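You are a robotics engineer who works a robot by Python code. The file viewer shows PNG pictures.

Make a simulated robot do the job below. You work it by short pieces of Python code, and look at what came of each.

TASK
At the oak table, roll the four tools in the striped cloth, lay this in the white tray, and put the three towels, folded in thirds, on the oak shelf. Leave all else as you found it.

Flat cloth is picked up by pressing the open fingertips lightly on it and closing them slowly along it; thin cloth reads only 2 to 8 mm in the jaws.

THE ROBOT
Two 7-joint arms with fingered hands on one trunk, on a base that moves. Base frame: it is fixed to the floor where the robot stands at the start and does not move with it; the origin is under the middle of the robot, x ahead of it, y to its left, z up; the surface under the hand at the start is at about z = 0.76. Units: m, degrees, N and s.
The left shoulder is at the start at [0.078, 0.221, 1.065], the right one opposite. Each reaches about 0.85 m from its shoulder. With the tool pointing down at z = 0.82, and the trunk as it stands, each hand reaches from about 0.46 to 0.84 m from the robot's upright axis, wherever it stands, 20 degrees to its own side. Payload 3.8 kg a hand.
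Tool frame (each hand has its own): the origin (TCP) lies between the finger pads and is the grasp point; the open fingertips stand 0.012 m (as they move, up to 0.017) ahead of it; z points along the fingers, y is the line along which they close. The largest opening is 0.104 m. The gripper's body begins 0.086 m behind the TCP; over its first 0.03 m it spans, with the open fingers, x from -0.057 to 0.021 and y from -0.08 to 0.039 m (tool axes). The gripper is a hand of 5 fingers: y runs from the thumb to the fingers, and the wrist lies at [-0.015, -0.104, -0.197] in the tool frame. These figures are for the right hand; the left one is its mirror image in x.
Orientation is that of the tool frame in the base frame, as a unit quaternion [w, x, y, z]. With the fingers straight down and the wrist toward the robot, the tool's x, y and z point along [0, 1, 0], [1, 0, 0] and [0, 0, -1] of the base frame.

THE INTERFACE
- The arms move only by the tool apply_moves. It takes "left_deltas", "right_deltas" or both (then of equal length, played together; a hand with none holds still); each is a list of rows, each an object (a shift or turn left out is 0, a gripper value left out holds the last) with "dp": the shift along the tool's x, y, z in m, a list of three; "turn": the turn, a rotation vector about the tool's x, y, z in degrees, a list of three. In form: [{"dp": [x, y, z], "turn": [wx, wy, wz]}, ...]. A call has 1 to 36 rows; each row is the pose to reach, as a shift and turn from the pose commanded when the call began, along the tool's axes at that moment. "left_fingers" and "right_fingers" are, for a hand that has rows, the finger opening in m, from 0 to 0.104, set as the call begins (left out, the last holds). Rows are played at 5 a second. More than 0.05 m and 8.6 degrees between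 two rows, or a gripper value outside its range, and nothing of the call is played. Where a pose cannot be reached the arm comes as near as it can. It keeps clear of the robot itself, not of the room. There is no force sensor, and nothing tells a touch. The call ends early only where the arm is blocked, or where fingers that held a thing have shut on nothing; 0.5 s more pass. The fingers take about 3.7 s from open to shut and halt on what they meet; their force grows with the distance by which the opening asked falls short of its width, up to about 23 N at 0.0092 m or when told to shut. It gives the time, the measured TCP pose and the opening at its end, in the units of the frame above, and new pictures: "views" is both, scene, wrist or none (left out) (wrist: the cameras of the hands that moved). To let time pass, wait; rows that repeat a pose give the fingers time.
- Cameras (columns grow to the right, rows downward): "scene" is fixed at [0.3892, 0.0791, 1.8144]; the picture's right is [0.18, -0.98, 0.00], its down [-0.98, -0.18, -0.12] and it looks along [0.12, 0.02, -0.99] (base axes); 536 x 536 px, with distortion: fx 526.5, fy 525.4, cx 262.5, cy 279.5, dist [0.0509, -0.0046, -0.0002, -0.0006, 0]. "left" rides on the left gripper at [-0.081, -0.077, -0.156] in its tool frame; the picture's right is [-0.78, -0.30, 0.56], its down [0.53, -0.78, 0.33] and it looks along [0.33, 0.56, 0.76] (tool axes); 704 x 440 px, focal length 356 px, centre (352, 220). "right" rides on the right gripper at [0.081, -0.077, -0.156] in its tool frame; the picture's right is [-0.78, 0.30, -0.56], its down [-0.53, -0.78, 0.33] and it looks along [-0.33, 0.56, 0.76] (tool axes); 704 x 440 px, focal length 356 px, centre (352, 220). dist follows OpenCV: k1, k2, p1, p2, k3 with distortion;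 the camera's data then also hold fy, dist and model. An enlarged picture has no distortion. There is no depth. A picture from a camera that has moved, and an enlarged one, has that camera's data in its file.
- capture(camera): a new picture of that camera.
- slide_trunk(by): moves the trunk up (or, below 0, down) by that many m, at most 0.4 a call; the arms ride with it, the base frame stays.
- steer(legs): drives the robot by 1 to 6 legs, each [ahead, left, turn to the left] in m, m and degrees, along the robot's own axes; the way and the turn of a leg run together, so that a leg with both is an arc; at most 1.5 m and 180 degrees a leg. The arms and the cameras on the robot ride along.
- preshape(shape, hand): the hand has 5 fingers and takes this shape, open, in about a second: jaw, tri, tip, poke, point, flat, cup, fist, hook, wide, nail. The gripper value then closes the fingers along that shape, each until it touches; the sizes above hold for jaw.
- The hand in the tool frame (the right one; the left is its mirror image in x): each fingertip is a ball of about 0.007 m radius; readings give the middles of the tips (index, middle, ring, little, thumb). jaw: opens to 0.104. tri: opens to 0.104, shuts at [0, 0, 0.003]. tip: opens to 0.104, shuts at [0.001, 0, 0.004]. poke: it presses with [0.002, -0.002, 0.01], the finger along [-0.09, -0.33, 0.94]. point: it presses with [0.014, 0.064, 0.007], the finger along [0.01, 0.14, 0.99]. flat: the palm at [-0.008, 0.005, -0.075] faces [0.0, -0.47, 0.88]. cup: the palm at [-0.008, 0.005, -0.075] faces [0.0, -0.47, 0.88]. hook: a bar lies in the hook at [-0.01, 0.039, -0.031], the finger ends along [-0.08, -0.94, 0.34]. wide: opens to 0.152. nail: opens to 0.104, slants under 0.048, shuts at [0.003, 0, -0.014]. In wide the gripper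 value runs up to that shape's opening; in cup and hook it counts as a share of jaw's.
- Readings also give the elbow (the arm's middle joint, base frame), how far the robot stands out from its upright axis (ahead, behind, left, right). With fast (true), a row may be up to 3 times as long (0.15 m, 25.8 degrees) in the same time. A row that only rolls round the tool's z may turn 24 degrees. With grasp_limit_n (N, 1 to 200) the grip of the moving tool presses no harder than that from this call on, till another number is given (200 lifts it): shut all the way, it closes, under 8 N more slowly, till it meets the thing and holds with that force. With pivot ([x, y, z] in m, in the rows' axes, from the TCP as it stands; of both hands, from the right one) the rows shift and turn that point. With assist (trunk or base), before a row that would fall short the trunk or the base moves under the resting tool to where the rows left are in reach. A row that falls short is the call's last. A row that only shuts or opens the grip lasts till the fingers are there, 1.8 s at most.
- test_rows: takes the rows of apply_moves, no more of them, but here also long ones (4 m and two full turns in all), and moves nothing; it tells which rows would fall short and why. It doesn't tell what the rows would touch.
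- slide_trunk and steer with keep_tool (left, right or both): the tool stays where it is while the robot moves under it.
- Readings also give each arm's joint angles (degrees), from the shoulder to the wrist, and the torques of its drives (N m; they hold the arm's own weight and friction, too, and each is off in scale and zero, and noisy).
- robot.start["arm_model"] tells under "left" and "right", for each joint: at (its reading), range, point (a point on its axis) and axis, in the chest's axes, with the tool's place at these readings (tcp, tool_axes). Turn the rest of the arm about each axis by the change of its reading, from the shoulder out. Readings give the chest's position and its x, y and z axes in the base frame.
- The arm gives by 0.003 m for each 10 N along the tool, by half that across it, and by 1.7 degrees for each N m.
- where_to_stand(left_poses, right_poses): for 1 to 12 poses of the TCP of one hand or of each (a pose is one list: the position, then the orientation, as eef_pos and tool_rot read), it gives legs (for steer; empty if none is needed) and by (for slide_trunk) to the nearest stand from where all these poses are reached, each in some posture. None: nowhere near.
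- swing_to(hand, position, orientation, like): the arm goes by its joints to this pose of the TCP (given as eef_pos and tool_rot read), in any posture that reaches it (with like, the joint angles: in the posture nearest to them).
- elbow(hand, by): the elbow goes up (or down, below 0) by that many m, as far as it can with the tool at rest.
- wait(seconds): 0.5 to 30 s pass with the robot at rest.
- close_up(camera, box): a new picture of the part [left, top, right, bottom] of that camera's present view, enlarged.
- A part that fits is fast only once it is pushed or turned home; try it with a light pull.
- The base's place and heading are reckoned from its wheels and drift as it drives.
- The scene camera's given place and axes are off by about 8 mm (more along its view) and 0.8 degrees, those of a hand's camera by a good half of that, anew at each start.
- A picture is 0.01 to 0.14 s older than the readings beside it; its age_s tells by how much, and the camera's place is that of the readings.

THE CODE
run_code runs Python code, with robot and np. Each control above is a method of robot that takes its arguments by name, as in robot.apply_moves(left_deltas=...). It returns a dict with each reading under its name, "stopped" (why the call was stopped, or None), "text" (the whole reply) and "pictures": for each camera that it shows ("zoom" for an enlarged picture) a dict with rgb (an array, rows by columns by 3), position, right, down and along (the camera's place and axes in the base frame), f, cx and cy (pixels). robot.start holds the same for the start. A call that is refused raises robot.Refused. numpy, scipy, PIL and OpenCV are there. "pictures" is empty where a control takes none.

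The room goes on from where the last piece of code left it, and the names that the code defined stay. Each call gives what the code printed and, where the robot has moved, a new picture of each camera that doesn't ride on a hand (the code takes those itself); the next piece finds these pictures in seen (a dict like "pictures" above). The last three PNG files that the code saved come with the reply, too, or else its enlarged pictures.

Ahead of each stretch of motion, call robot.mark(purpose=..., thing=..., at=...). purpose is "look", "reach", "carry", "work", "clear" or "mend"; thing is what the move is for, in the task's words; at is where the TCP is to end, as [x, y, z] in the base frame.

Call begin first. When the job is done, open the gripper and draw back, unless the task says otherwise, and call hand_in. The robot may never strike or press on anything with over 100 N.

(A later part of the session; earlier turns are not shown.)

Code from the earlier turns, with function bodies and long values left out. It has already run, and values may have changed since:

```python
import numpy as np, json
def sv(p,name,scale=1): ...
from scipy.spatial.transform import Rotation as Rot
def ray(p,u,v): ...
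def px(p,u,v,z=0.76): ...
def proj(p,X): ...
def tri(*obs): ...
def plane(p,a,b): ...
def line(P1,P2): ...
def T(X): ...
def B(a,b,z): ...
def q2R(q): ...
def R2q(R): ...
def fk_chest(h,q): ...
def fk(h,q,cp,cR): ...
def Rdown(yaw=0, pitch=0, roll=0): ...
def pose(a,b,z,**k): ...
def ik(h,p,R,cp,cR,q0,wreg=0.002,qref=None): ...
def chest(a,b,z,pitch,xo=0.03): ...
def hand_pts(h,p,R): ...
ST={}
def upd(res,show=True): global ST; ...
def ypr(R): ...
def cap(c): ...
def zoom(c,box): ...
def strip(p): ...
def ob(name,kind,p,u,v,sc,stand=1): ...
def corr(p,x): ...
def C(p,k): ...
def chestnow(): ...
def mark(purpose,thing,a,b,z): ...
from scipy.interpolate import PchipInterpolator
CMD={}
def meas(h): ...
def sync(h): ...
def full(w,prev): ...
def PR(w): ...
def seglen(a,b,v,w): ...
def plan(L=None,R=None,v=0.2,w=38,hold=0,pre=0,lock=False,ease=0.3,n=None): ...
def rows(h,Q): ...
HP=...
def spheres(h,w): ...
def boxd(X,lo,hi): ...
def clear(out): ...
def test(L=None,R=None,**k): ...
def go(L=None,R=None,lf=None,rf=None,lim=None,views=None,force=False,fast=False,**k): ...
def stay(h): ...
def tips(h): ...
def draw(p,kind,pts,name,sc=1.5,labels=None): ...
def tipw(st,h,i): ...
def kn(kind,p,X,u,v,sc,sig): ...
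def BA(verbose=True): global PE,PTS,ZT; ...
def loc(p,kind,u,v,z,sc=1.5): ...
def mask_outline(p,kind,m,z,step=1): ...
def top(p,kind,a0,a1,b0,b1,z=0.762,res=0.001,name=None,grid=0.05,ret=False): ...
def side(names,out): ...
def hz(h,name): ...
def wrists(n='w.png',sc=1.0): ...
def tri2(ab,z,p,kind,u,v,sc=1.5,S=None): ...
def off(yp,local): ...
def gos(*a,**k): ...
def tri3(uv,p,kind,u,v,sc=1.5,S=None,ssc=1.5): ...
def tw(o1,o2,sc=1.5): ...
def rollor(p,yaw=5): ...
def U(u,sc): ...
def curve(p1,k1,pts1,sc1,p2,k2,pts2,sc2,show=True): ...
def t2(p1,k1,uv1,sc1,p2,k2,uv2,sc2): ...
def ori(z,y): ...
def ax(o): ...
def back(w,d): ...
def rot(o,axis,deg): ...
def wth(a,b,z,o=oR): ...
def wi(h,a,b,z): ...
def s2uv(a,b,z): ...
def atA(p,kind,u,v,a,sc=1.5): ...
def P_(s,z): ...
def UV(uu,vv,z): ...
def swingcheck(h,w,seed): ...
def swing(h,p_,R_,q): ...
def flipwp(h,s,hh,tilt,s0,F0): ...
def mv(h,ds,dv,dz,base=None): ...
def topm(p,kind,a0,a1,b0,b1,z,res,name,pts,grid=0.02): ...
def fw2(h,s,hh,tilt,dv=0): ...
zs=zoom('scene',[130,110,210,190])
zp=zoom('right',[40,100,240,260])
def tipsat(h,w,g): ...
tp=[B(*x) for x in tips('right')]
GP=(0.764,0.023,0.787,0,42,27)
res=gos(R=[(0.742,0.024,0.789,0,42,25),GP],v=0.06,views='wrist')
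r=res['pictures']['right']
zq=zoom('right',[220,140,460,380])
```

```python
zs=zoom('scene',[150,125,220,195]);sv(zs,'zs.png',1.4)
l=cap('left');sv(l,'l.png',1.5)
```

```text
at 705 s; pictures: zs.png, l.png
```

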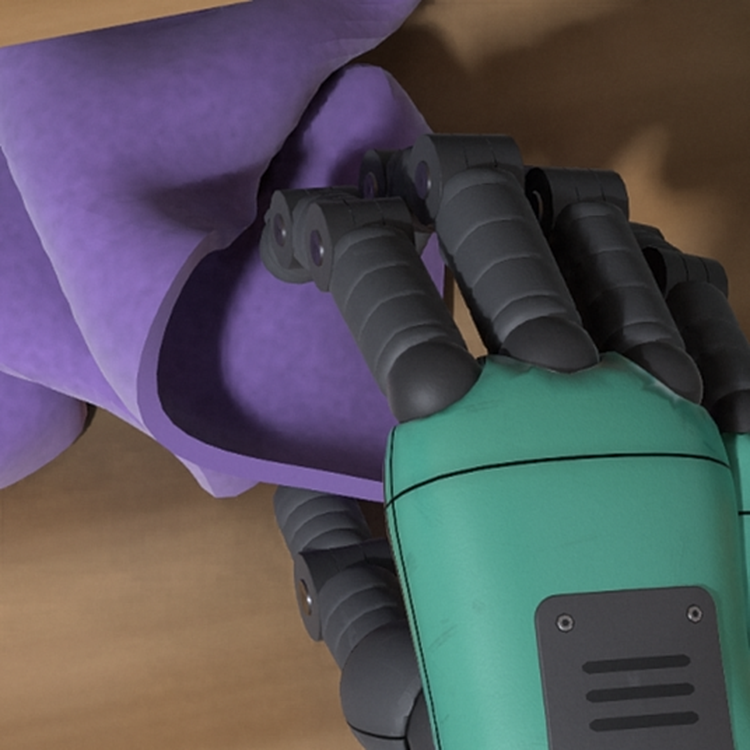

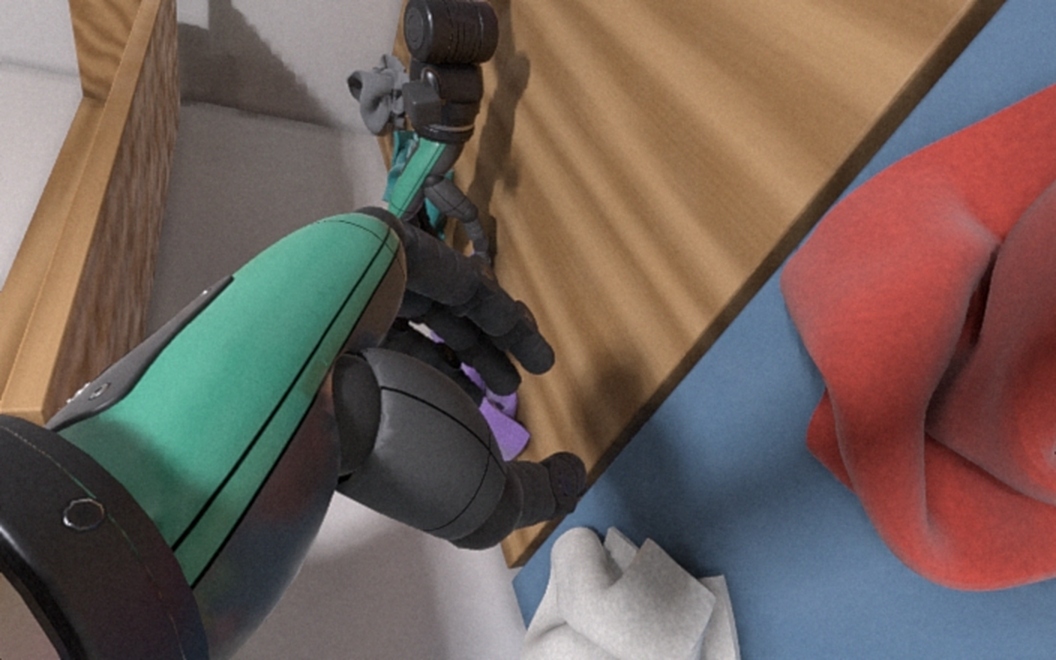

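```python
res=gos(R=[(0.773,0.024,0.7865,0,42,27)],v=0.05,n=2)
res=gos(R=[(0.770,0.024,0.7865,0,42,27)],rf=0.0,lim=18,n=7,hold=1,ease=0,views='wrist')
zq=zoom('right',[220,140,460,380]);sv(zq,'zq.png',1.5)
zs=zoom('scene',[150,125,220,195]);sv(zs,'zs.png',1.4)
print(tips('right').round(4))
```

```text
r t=705.3 rows 2 [0.7736 0.0237 0.7873] [ 0.3 42.2 26.5] err [ 0.6 -0.3  0.8] gap 0.0356 elb [ 0.31 -0.21  0.96]
  r t=709.2 rows 8 [0.7702 0.0246 0.7876] [ 0.3 42.2 26.5] err [0.2 0.6 1.1] gap 0.0 elb [ 0.31 -0.21  0.96]
[[ 0.7786  0.0288  0.7912]
 [ 0.777   0.0159  0.7828]
 [ 0.7707 -0.0008  0.775 ]
 [ 0.7641 -0.0175  0.7787]
 [ 0.7696  0.0257  0.7823]]
at 709 s; pictures: scene, zq.png, zs.png
```

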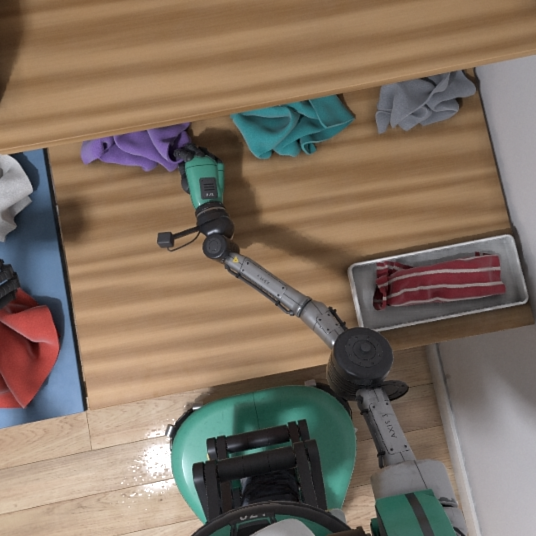

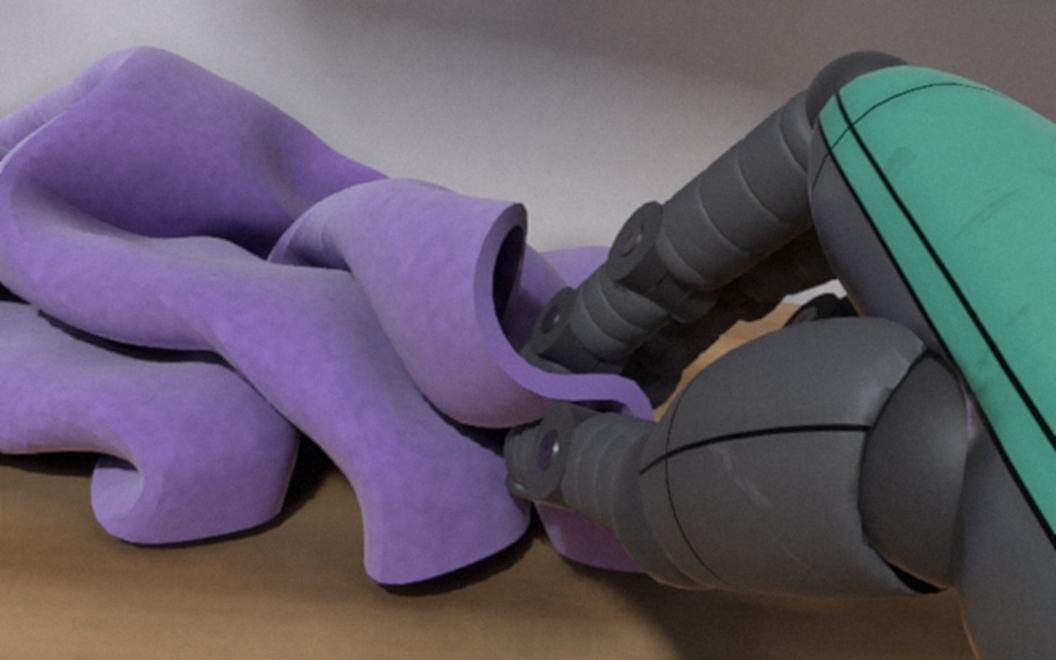

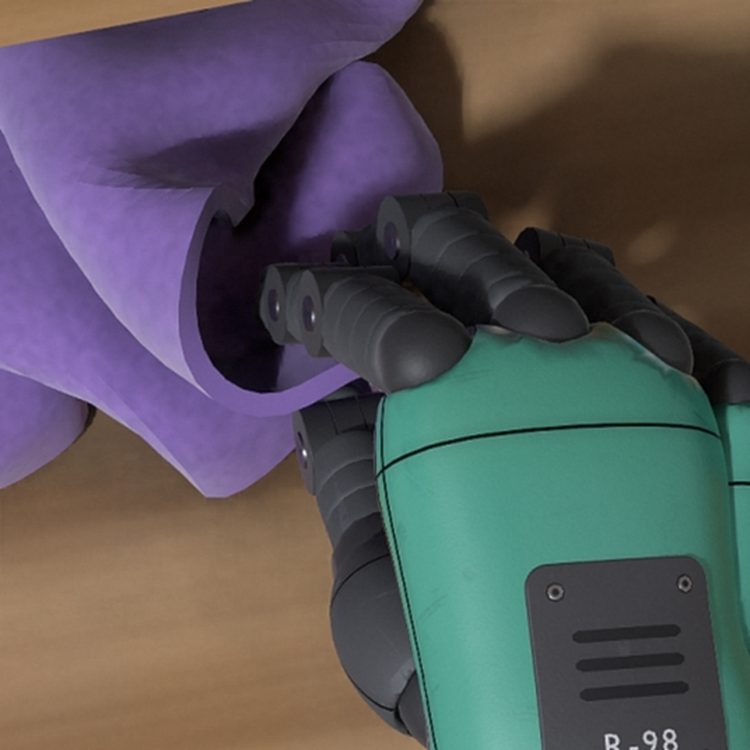

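```python
print(HP.round(3))
import warnings;warnings.filterwarnings('ignore')
def plan(L=None,R=None,v=0.2,w=38,hold=0,pre=0,lock=False,ease=0.3,n=None):
    W={}
    for h,ws in (('left',L),('right',R)):
        if ws is None:continue
        if np.isscalar(ws[0]):ws=[ws]
        pts=[CMD[h].copy()]
        for x in ws:pts.append(full(x,pts[-1]))
        W[h]=np.array(pts)
    D={h:np.array([seglen(P[i],P[i+1],v,w) for i in range(len(P)-1)]) for h,P in W.items()}
    if lock and len(W)==2:
        d=np.maximum(D['left'],D['right']);D={'left':d,'right':d}
    Tt=max(d.sum() for d in D.values())
    N=n or max(1,int(np.ceil((Tt+ease)/0.2)))
    RV={};RM={}
    for h,P in W.items():
        Rs=Rot.from_matrix([Rdown(*x[3:]) for x in P]);RM[h]=Rs.mean();RV[h]=np.c_[P[:,:3],(RM[h].inv()*Rs).as_rotvec()]
    while True:
        t=np.arange(1,N+1)/N
        e=min(0.5,ease/(N*0.2)) if ease>0 else 0
        if e>0:
            vm=1/(1-e);s_=np.where(t<e,vm*t*t/(2*e),np.where(t>1-e,1-vm*(1-t)**2/(2*e),vm*(t-e/2)))
        else:s_=t
        out={};ok=True
        for h,P in W.items():
            k=np.r_[0,np.cumsum(D[h])];k/=k[-1];V=RV[h]
            Q=PchipInterpolator(k,V)(s_) if len(P)>2 else V[0]+s_[:,None]*(V[1]-V[0])
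            Q=np.array([np.r_[x[:3],ypr((RM[h]*Rot.from_rotvec(x[3:])).as_matrix())] for x in Q])
            Q[-1]=P[-1]
            A=np.vstack([P[:1],Q])
            if max(seglen(A[i],A[i+1],0.049,8.4) for i in range(N))>1:ok=False
            out[h]=np.vstack([np.repeat(P[:1],pre,0),Q,np.repeat(P[-1:],hold,0)])
        if ok:return out
        N+=1
def ikpath(h,ws,q=None,cs=None):
    q=np.array(ST[h+'_joint angles']) if q is None else q
    for w in ws:
        p_,R_=PR(w);q,e,m,P=ik(h,p_,R_,*(cs or chestnow()),q);print(h[0],np.round(w,3),q.round(),round(e,4),round(m),'elb',T(P[3]).round(2))
    return q
Rw=[(0.73,0.035,0.83,0,42,24),(0.65,0.035,0.92,0,42,18),(0.61,0.01,1.04,0,42,12),(0.60,-0.02,1.15,0,42,10)]
oL=ori((0.45,-0.80,-0.40),(0.87,0.49,0));print(oL)
Lw=[(0.58,0.24,0.97)+oL]
t=test(L=Lw,R=Rw);ikpath('right',Rw);ikpath('left',Lw)
```

```text
[[ 0.     0.07   0.     0.01 ]
 [ 0.    -0.066  0.     0.01 ]
 [-0.045  0.066 -0.02   0.012]
 [ 0.081 -0.077 -0.156  0.028]
 [ 0.04  -0.09  -0.16   0.015]
 [ 0.     0.04  -0.08   0.025]
 [-0.035  0.04  -0.08   0.025]
 [-0.015 -0.02  -0.11   0.045]
 [-0.015 -0.065 -0.145  0.042]
 [-0.015 -0.104 -0.197  0.055]
 [ 0.    -0.05  -0.06   0.02 ]]
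(np.float64(29.38901146632033), np.float64(-0.028655163121220337), np.float64(-66.45301361882676))
21 rows {'shelf': 0.033, 'wall': 0.103, 'hands': 0.161}
every row is in reach
left fingertips at the last pose, as now bent (base frame): [[0.472, 0.448, 0.975], [0.467, 0.452, 0.959], [0.46, 0.459, 0.946], [0.448, 0.471, 0.937], [0.44, 0.414, 0.97]]
right fingertips at the last pose, as now bent (base frame): [[0.572, 0.206, 1.153], [0.575, 0.192, 1.148], [0.576, 0.173, 1.146], [0.575, 0.156, 1.154], [0.565, 0.199, 1.145]]
r [ 0.73   0.035  0.83   0.    42.    24.   ] [ 49.   2. -45.  67. -40. -38.  94.] 0.0 25 elb [ 0.26 -0.21  0.9 ]
r [ 0.65   0.035  0.92   0.    42.    18.   ] [ 43.   7. -45.  97. -29. -58.  71.] 0.0 30 elb [ 0.24 -0.24  0.88]
r [ 0.61  0.01  1.04  0.   42.   12.  ] [ 52.   8. -42. 113. -18. -77.  54.] 0.0 31 elb [ 0.27 -0.24  0.91]
r [ 0.6  -0.02  1.15  0.   42.   10.  ] [ 69.  11. -39. 114.  -3. -90.  50.] 0.0 25 elb [ 0.32 -0.26  0.98]
l [  0.58    0.24    0.97   29.389  -0.029 -66.453] [ 13.  66.  -5. 119.  52. -29.  91.] 0.0 25 elb [0.1  0.49 0.99]
at 709 s; pictures: scene
```

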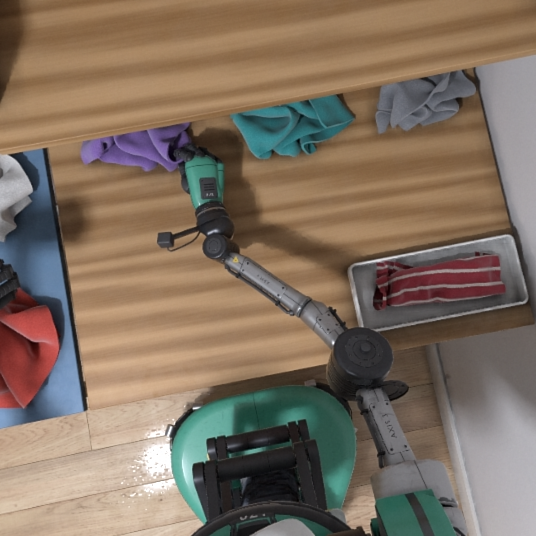

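```python
mark('carry','purple towel',*Rw[-1][:3])
res=gos(L=Lw,R=Rw,lf=0.04,v=0.16,w=38,views='wrist')
l=res['pictures']['left'];r=res['pictures']['right'];sv(l,'l.png',1.5);sv(r,'r.png',1.5)
zs=zoom('scene',[100,110,300,310]);sv(zs,'zs.png',1.4)
print(ST['left_joint angles'],ST['right_joint angles'])
```

```text
l t=714.3 rows 21 [0.5805 0.2407 0.9706] [ 28.8   0.5 -66.9] err [0.5 0.7 0.6] gap 0.0376 elb [0.11 0.51 1.06]
  r t=714.3 rows 21 [ 0.599 -0.019  1.151] [ 0.1 42.2  9.9] err [-1.  1.  1.] gap 0.0 elb [ 0.33 -0.35  1.1 ]
[24.4, 79.5, -23.0, 118.7, 41.8, -19.1, 112.5] [94.1, 29.8, -64.7, 114.2, 17.1, -86.4, 76.5]
at 715 s; pictures: scene, l.png, r.png, zs.png
```

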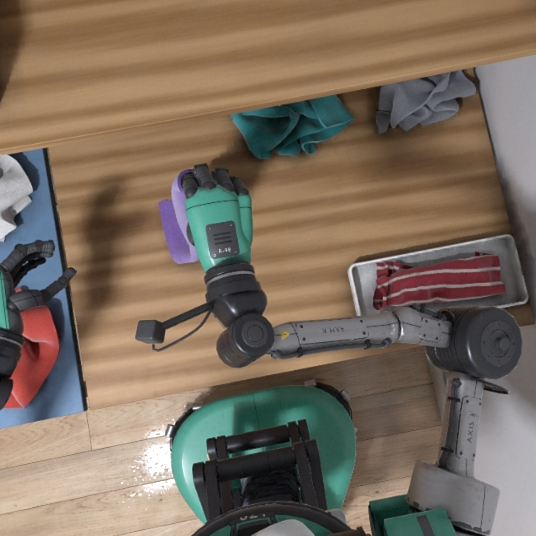

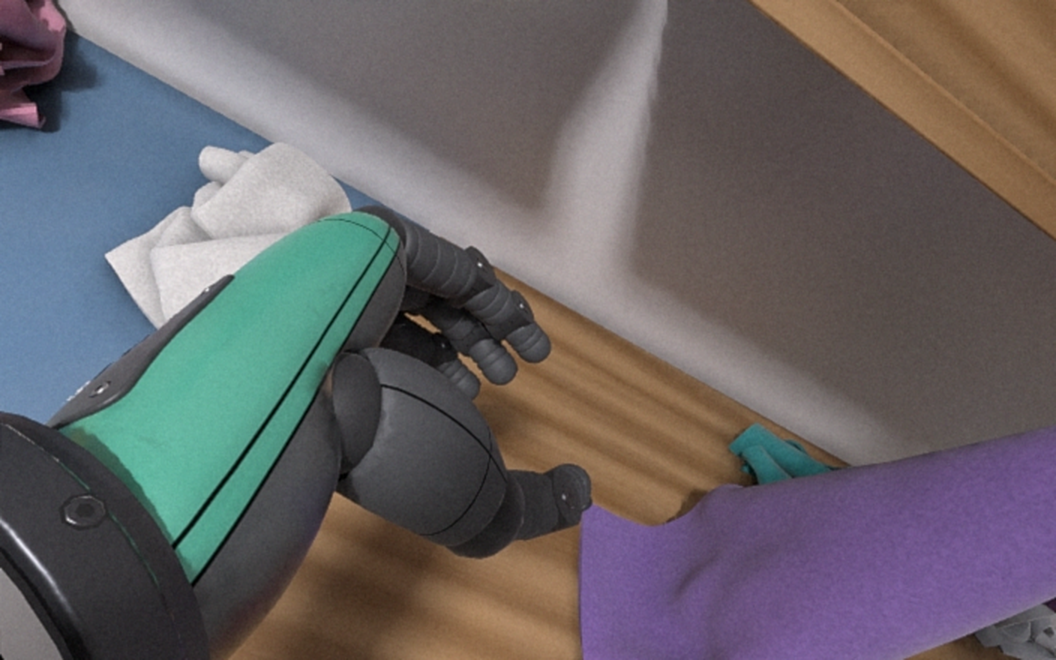

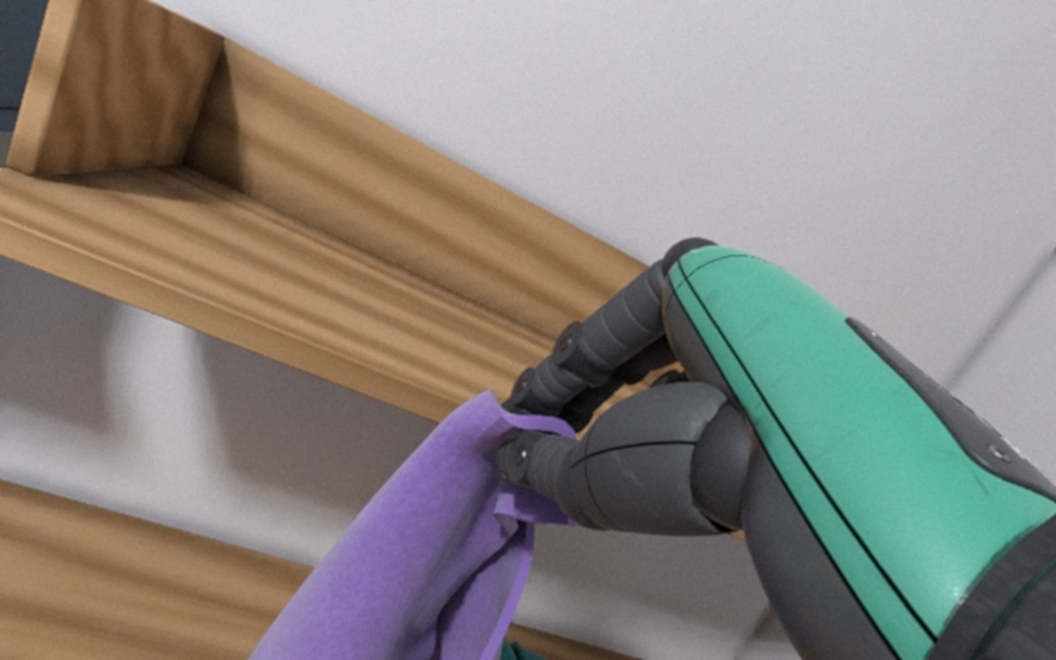

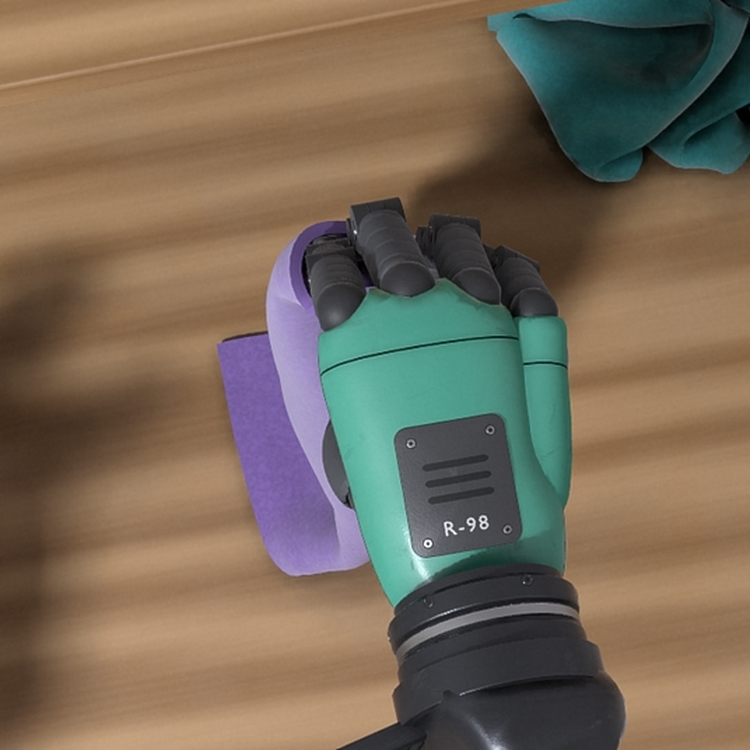

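```python
def campx(h,w,pts):
    sg=1 if h=='right' else -1
    p_,R_=PR(w);c=p_+R_@np.array([0.081*sg,-0.077,-0.156])
    if h=='left': rt,dn,al=[-0.78,-0.30,0.56],[0.53,-0.78,0.33],[0.33,0.56,0.76]
    else: rt,dn,al=[-0.78,0.30,-0.56],[-0.53,-0.78,0.33],[-0.33,0.56,0.76]
    o=[]
    for X in pts:
        d=R_.T@(B(*X)-c);o.append((np.array([352,220])+356*np.array([d@rt,d@dn])/(d@al))*1.5)
    return np.round(o)
pts=[(0.6,-0.02,1.15),(0.6,0,0.95),(0.6,0,0.76),(0.65,0.09,0.76),(0.53,0.08,0.76),(0.68,0,0.85),(0.52,0,0.85)]
print(campx('left',CMD['left'],pts).tolist())
for p0,zz_,yy in [((0.56,0.24,0.98),(0,-0.92,-0.39),(1,0,0)),((0.56,0.24,0.98),(-0.1,-0.92,-0.39),(1,-0.2,0)),((0.53,0.22,0.96),(0.0,-0.95,-0.3),(1,0,0)),((0.53,0.22,0.96),(0.0,-0.95,-0.3),(1,0,0.3)),((0.56,0.22,0.96),(-0.1,-0.8,-0.6),(1,-0.3,0.2))]:
    w=p0+ori(zz_,yy);print(np.round(w,2),campx('left',w,pts).tolist())
```

```text
[[1650.0, 438.0], [930.0, 618.0], [679.0, 695.0], [578.0, 581.0], [578.0, 791.0], [753.0, 543.0], [810.0, 844.0]]
[  0.56   0.24   0.98   0.    -0.   -67.03] [[1124.0, 171.0], [777.0, 396.0], [613.0, 510.0], [513.0, 464.0], [570.0, 612.0], [638.0, 380.0], [731.0, 567.0]]
[  0.56   0.24   0.98 -11.31   4.7  -67.07] [[1050.0, 129.0], [747.0, 364.0], [596.0, 489.0], [495.0, 455.0], [567.0, 594.0], [610.0, 360.0], [716.0, 531.0]]
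[  0.53   0.22   0.96  -0.     0.   -72.47] [[1061.0, 139.0], [735.0, 359.0], [567.0, 482.0], [468.0, 428.0], [519.0, 576.0], [598.0, 350.0], [682.0, 531.0]]
[  0.53   0.22   0.96 -43.53  41.05 -66.46] [[912.0, 106.0], [698.0, 359.0], [568.0, 530.0], [457.0, 495.0], [543.0, 635.0], [568.0, 388.0], [695.0, 543.0]]
[  0.56   0.22   0.96 -30.38  18.47 -50.99] [[999.0, -104.0], [760.0, 278.0], [655.0, 461.0], [538.0, 457.0], [653.0, 578.0], [625.0, 324.0], [788.0, 466.0]]
at 715 s; pictures: none, as the robot has not moved
```

```python
w=(0.575,0.23,0.975)+ori((-0.1,-0.92,-0.39),(1,-0.2,0))
mark('reach','purple towel',*w[:3])
t=test(L=[w])
if 'every row' in t['text']:
    res=gos(L=[w],views='wrist')
    l=res['pictures']['left'];sv(l,'l.png',1.5)
    l1=zoom('left',[300,40,704,440]);sv(l1,'l1.png',1.6)
```

```text
7 rows {'shelf': 0.052, 'wall': 0.272, 'hands': 0.226}
every row is in reach
left fingertips at the last pose, as now bent (base frame): [[0.48, 0.424, 0.981], [0.479, 0.43, 0.965], [0.478, 0.44, 0.952], [0.476, 0.457, 0.943], [0.426, 0.414, 0.973]]
  l t=717.4 rows 7 [0.5752 0.2307 0.9759] [-12.9   6.2 -67.6] err [0.2 0.7 0.9] gap 0.0376 elb [0.17 0.47 1.  ]
at 718 s; pictures: scene, l.png, l1.png
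```

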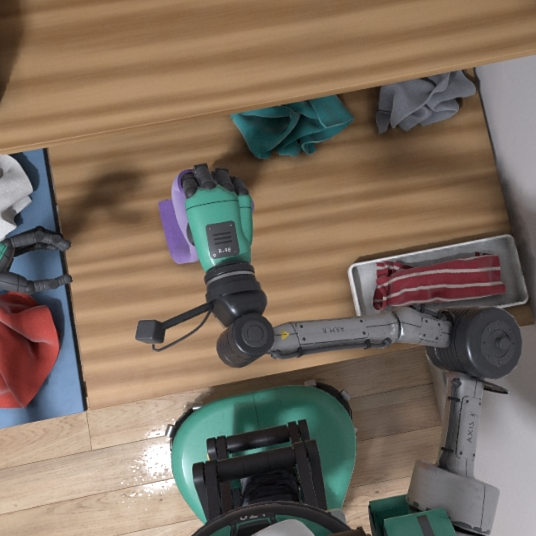

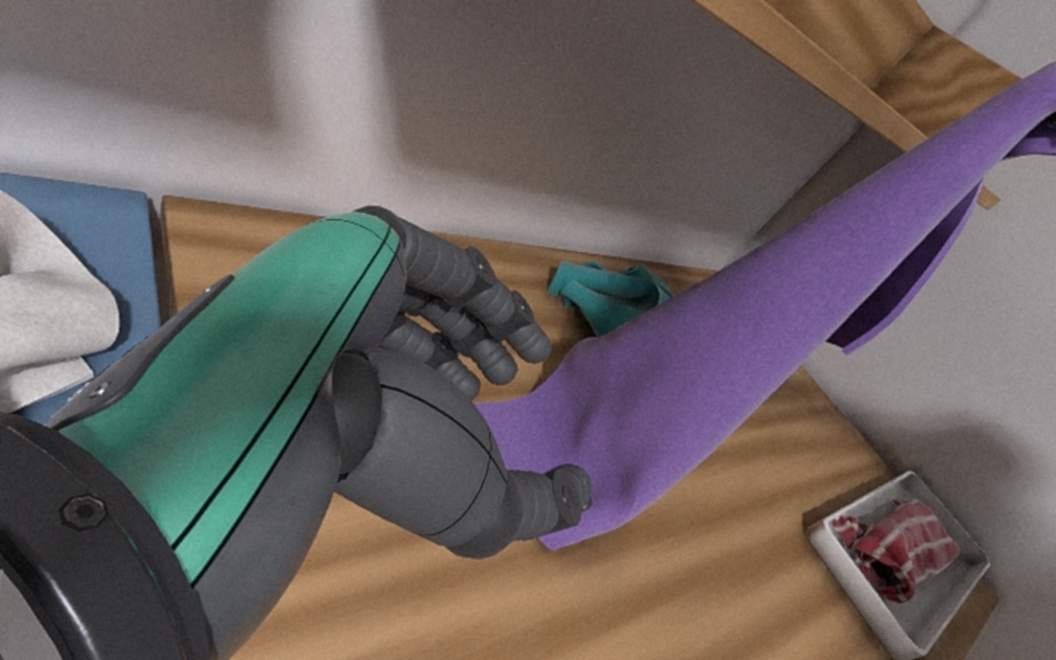

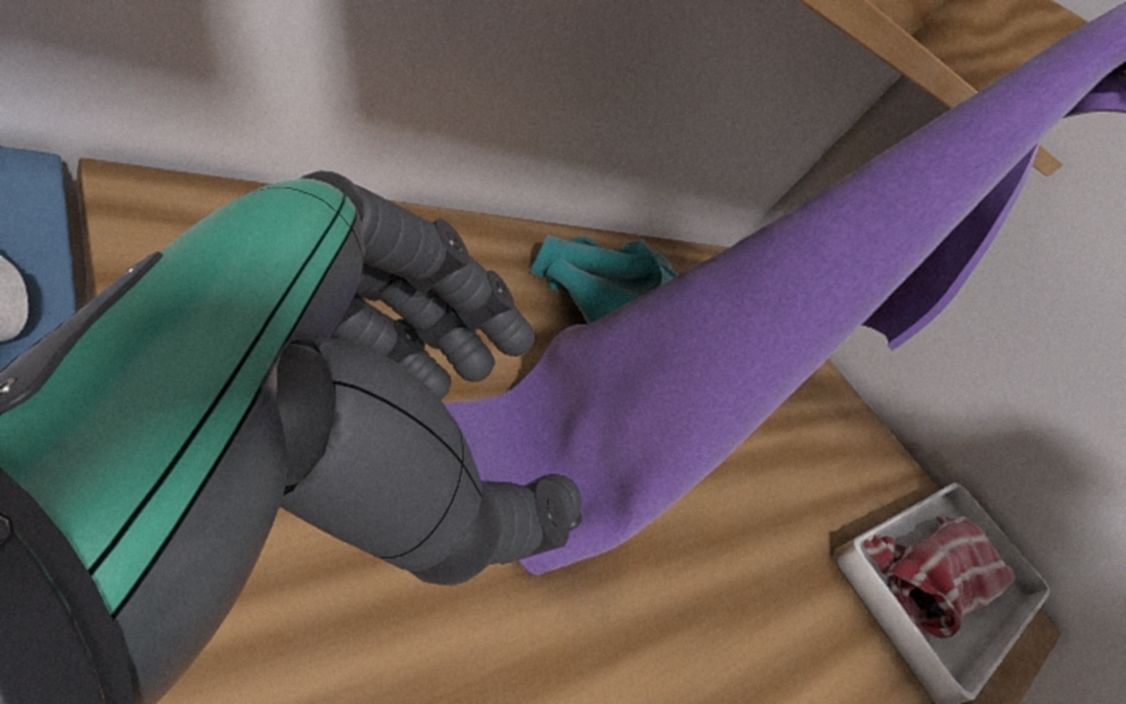

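```python
def atB(p,kind,u,v,b,sc=1.5):
    c=T(C(p,kind)['position']);X=loc(p,kind,u,v,c[2]-0.01,sc);d=X-c
    return c+d*(b-c[1])/d[1]
for b_ in (-0.02,-0.05,-0.08): print(atB(l1,'left',893,347,b_,1.6).round(3))
zs=zoom('scene',[140,150,280,290]);sv(zs,'zs.png',1.4)
lr=zoom('left',[520,300,680,440]);sv(lr,'lr.png',1.5)
r=cap('right');r1=zoom('right',[150,230,450,440]);sv(r1,'r1.png',1.4)
print(loc(zs,'scene',140,270,0.765,1.4))
```

```text
[ 0.57  -0.02   0.998]
[ 0.575 -0.05   0.99 ]
[ 0.58  -0.08   0.982]
[0.6994 0.0759 0.765 ]
at 718 s; pictures: zs.png, lr.png, r1.png
```

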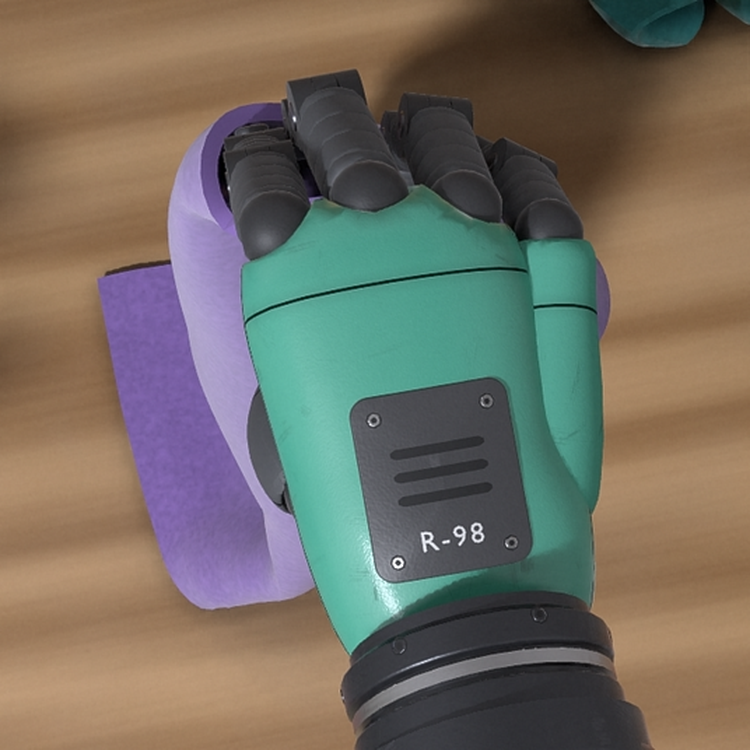

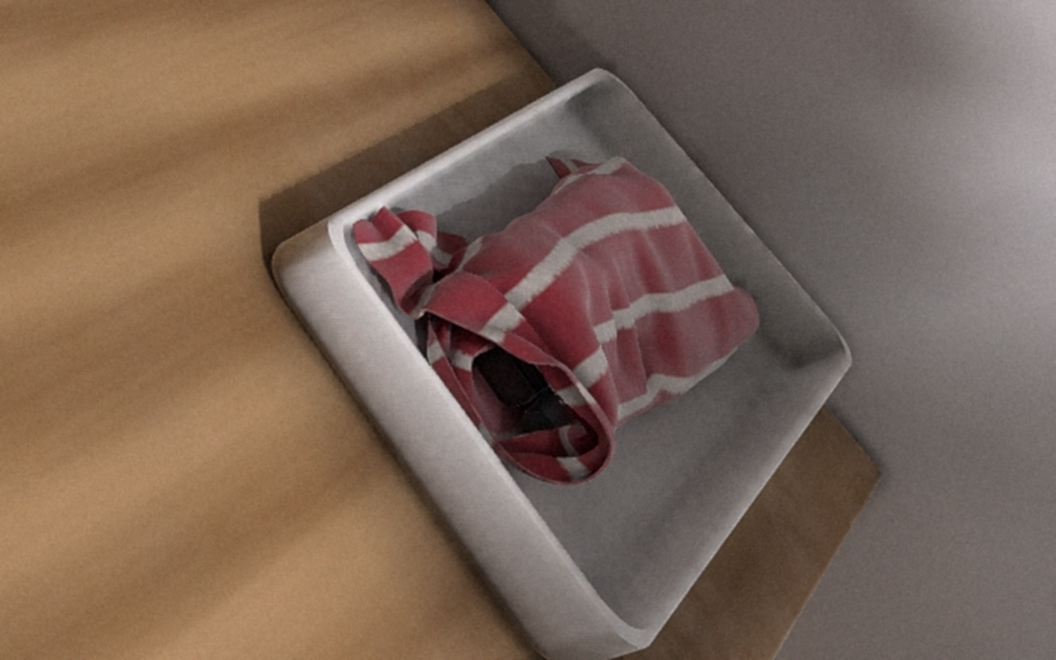

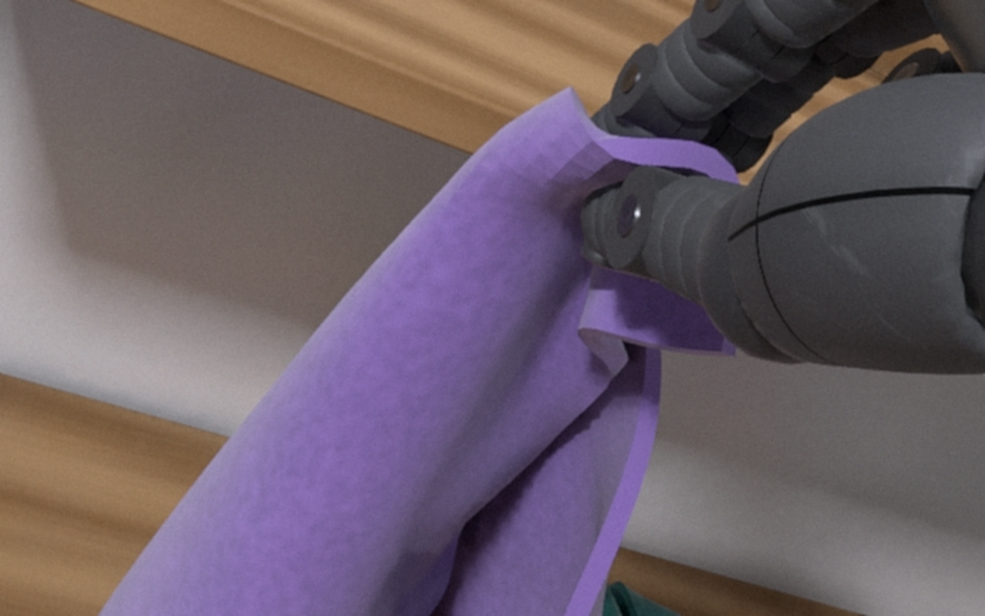

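```python
mark('carry','purple towel',0.60,-0.02,1.40)
res=robot.slide_trunk(by=0.25);upd(res);sync('left');sync('right')
print({k:v for k,v in ST.items() if 'stand' in k or 'chest' in k or 'base' in k or 'trunk' in k})
l=cap('left');r=cap('right');sv(l,'l.png',1.5);sv(r,'r.png',1.5)
zs=zoom('scene',[100,60,340,300]);sv(zs,'zs.png',1.4)
```

```text
t 721.6 stopped None
  left T [0.5755 0.2311 1.224 ] ypr [-12.4   5.6 -67.3] gap 0.0376 q [36.7, 38.6, -10.0, 73.6, 102.1, -68.1, 11.6] elb [0.17 0.4  1.2 ]
  right T [ 0.5998 -0.0192  1.3987] ypr [ 0.2 42.2 10. ] gap 0.0 q [60.5, 11.2, -39.7, 104.0, -2.0, -80.9, 50.7] elb [ 0.27 -0.26  1.25]
{'trunk travel left (down, up)': [-0.443, 0.013], 'stands out': [0.64, 0.36, 0.49, 0.35], 'chest position': [-0.0269, -0.0102, 1.3726], 'chest axes': [[0.9343, 0.3566, -0.0015], [-0.3566, 0.9343, -0.0002], [0.0013, 0.0007, 1.0]]}
at 723 s; pictures: scene, l.png, r.png, zs.png
```

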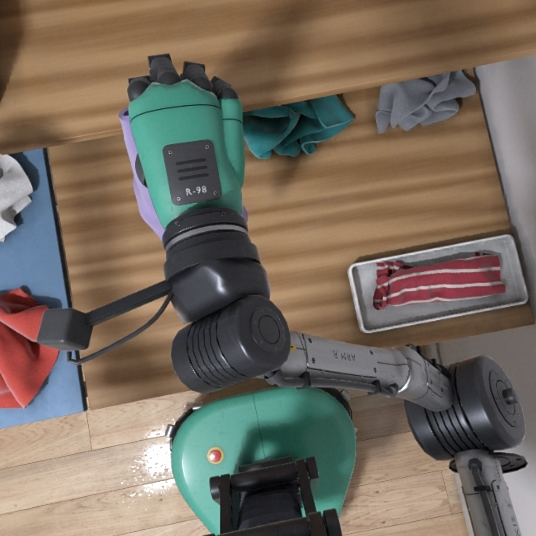

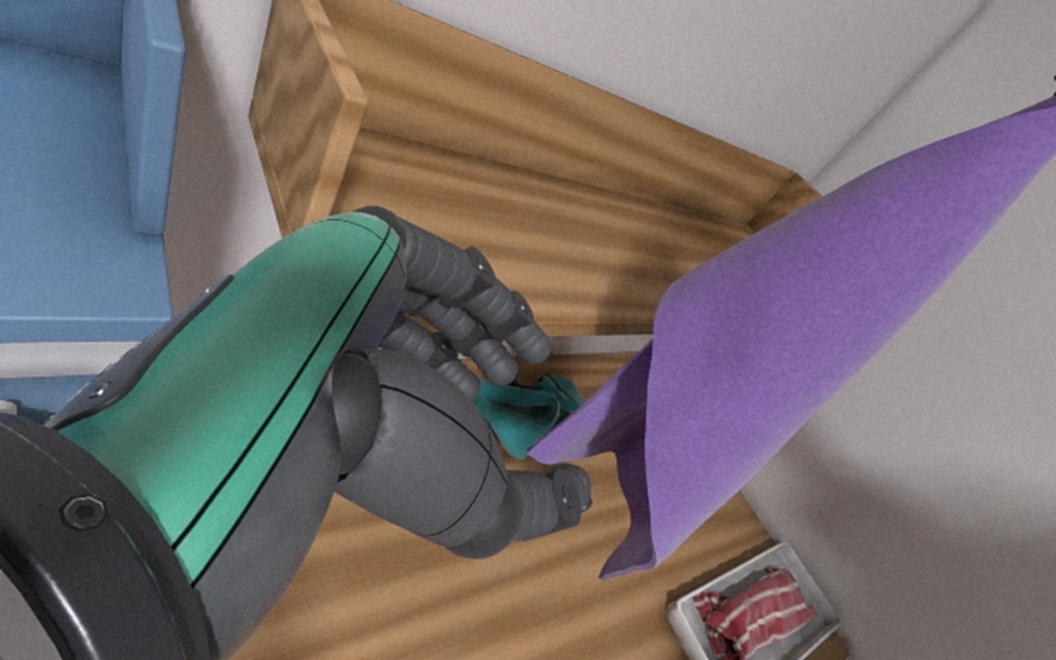

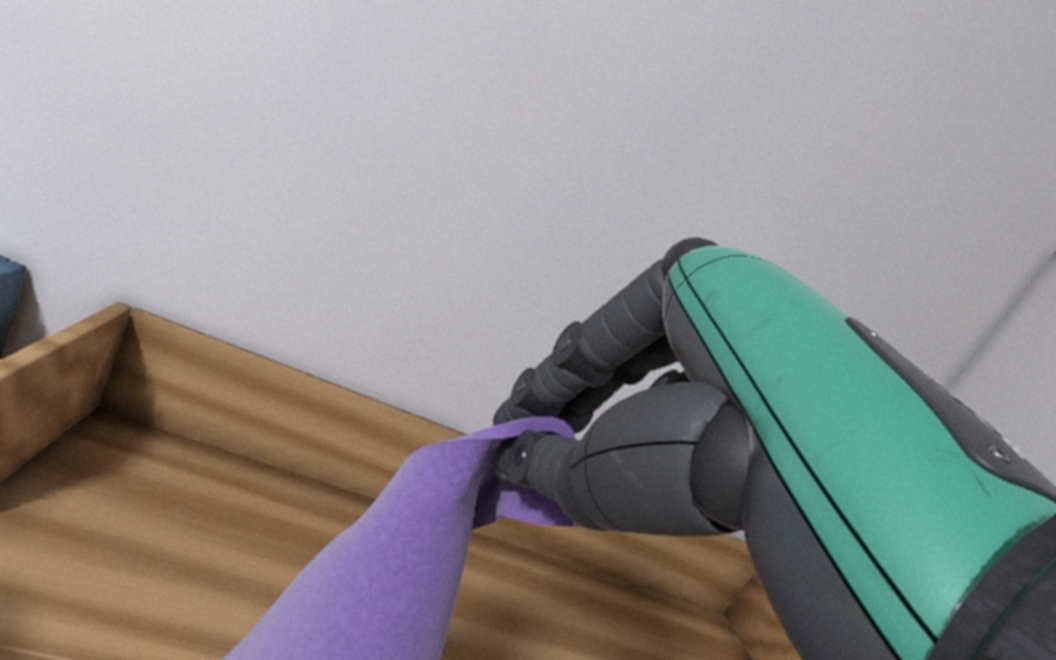

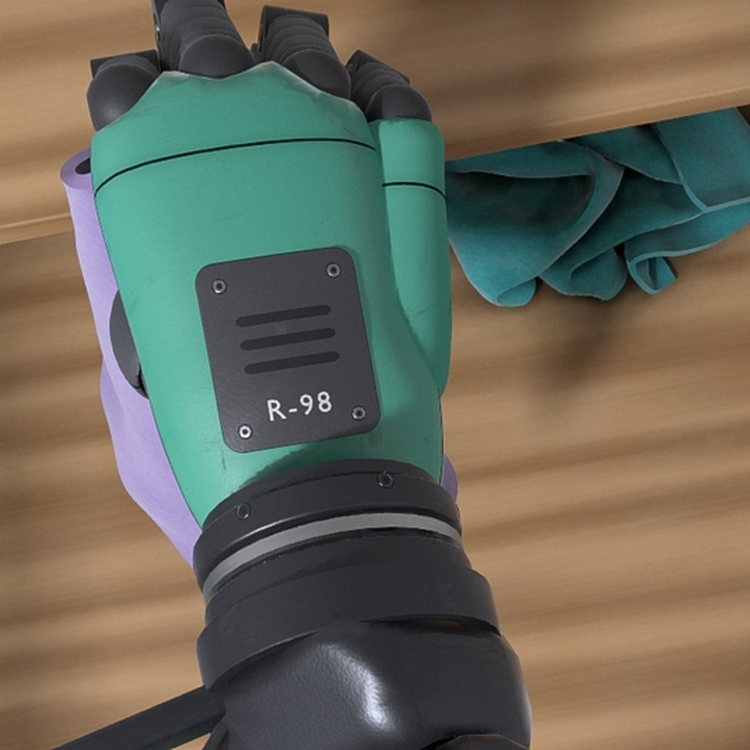

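```python
l1=zoom('left',[330,40,704,410]);sv(l1,'l1.png',1.7)
l2=zoom('left',[390,140,550,260]);sv(l2,'l2.png',1.4)
for b_ in (0.04,0.0,-0.04): print([atB(l,'left',u_,v__,b_).round(3).tolist() for u_,v__ in [(665,292),(655,565),(600,577),(530,455)]])
print(T(l['position']))
```

```text
[[0.669, 0.04, 1.199], [0.529, 0.04, 1.063], [0.544, 0.04, 1.005], [0.661, 0.04, 0.996]]
[[0.69, 0.0, 1.18], [0.532, 0.0, 1.026], [0.549, 0.0, 0.961], [0.681, 0.0, 0.95]]
[[0.711, -0.04, 1.16], [0.536, -0.04, 0.989], [0.554, -0.04, 0.917], [0.701, -0.04, 0.905]]
[0.5079 0.3528 1.3566]
at 727 s; pictures: l1.png, l2.png
```

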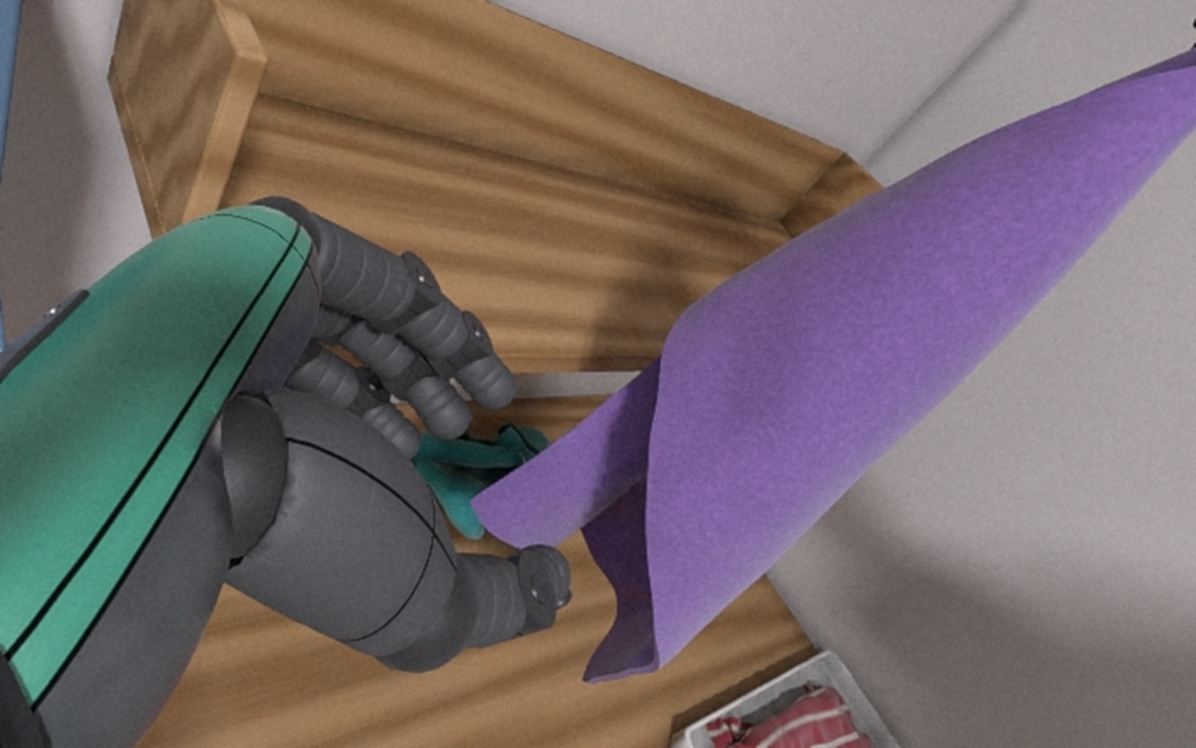

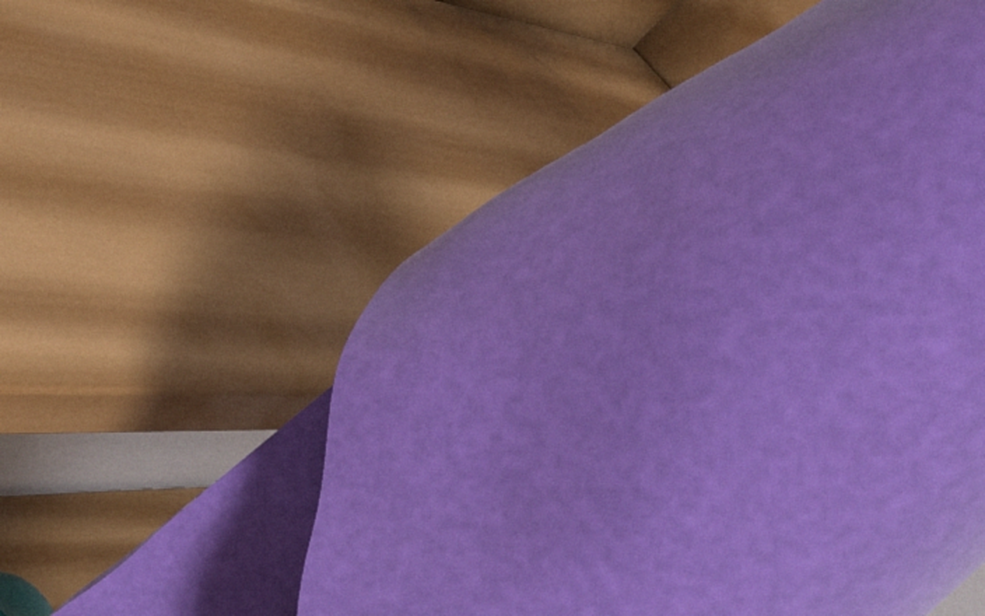

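```python
print(meas('left').round(3),meas('right').round(3))
Rw=[(0.59,-0.03,1.39,45,38,8),(0.57,-0.04,1.38,95,32,5)]
t=test(R=Rw);ikpath('right',Rw+[(0.56,-0.04,1.38,135,25,0),(0.54,-0.04,1.38,160,15,0)])
if 'every row' in t['text']:
    mark('work','purple towel',*Rw[-1][:3])
    res=gos(R=Rw,w=35,ease=0.6,views='wrist')
    l=cap('left');r=cap('right');sv(l,'l.png',1.5);sv(r,'r.png',1.5)
    zs=zoom('scene',[100,60,340,300]);sv(zs,'zs.png',1.4)
    print(ST['right_joint angles'])
```

```text
[  0.576   0.231   1.224 -12.359   5.634 -67.322] [ 0.6   -0.019  1.399  0.159 42.189 10.001]
15 rows {'shelf': 0.263, 'wall': 0.263, 'hands': 0.265}
every row is in reach
right fingertips at the last pose, as now bent (base frame): [[0.537, 0.174, 1.382], [0.55, 0.178, 1.379], [0.571, 0.181, 1.38], [0.586, 0.183, 1.39], [0.547, 0.167, 1.376]]
r [ 0.59 -0.03  1.39 45.   38.    8.  ] [ 65.  30. -36.  93.  69. -54.   4.] 0.0 51 elb [ 0.26 -0.35  1.28]
r [ 0.57 -0.04  1.38 95.   32.    5.  ] [ 87.   9. -30.  31. 104. -98. -62.] 0.0 17 elb [ 0.3  -0.25  1.38]
r [  0.56  -0.04   1.38 135.    25.     0.  ] [ 100.   -1.  -39.    8.  105. -115.  -95.] 0.1182 0 elb [ 0.29 -0.2   1.44]
r [  0.54  -0.04   1.38 160.    15.     0.  ] [ 105.   -6.  -56.    8.  105. -115. -117.] 0.1878 0 elb [ 0.28 -0.17  1.46]
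  r t=731.6 rows 17 [ 0.5694 -0.0404  1.3818] [94.9 31.7  4.8] err [-0.6 -0.4  1.8] gap 0.0 elb [ 0.3  -0.25  1.38]
[86.9, 8.6, -28.6, 31.2, 102.4, -98.3, -62.3]
at 733 s; pictures: scene, l.png, r.png, zs.png
```

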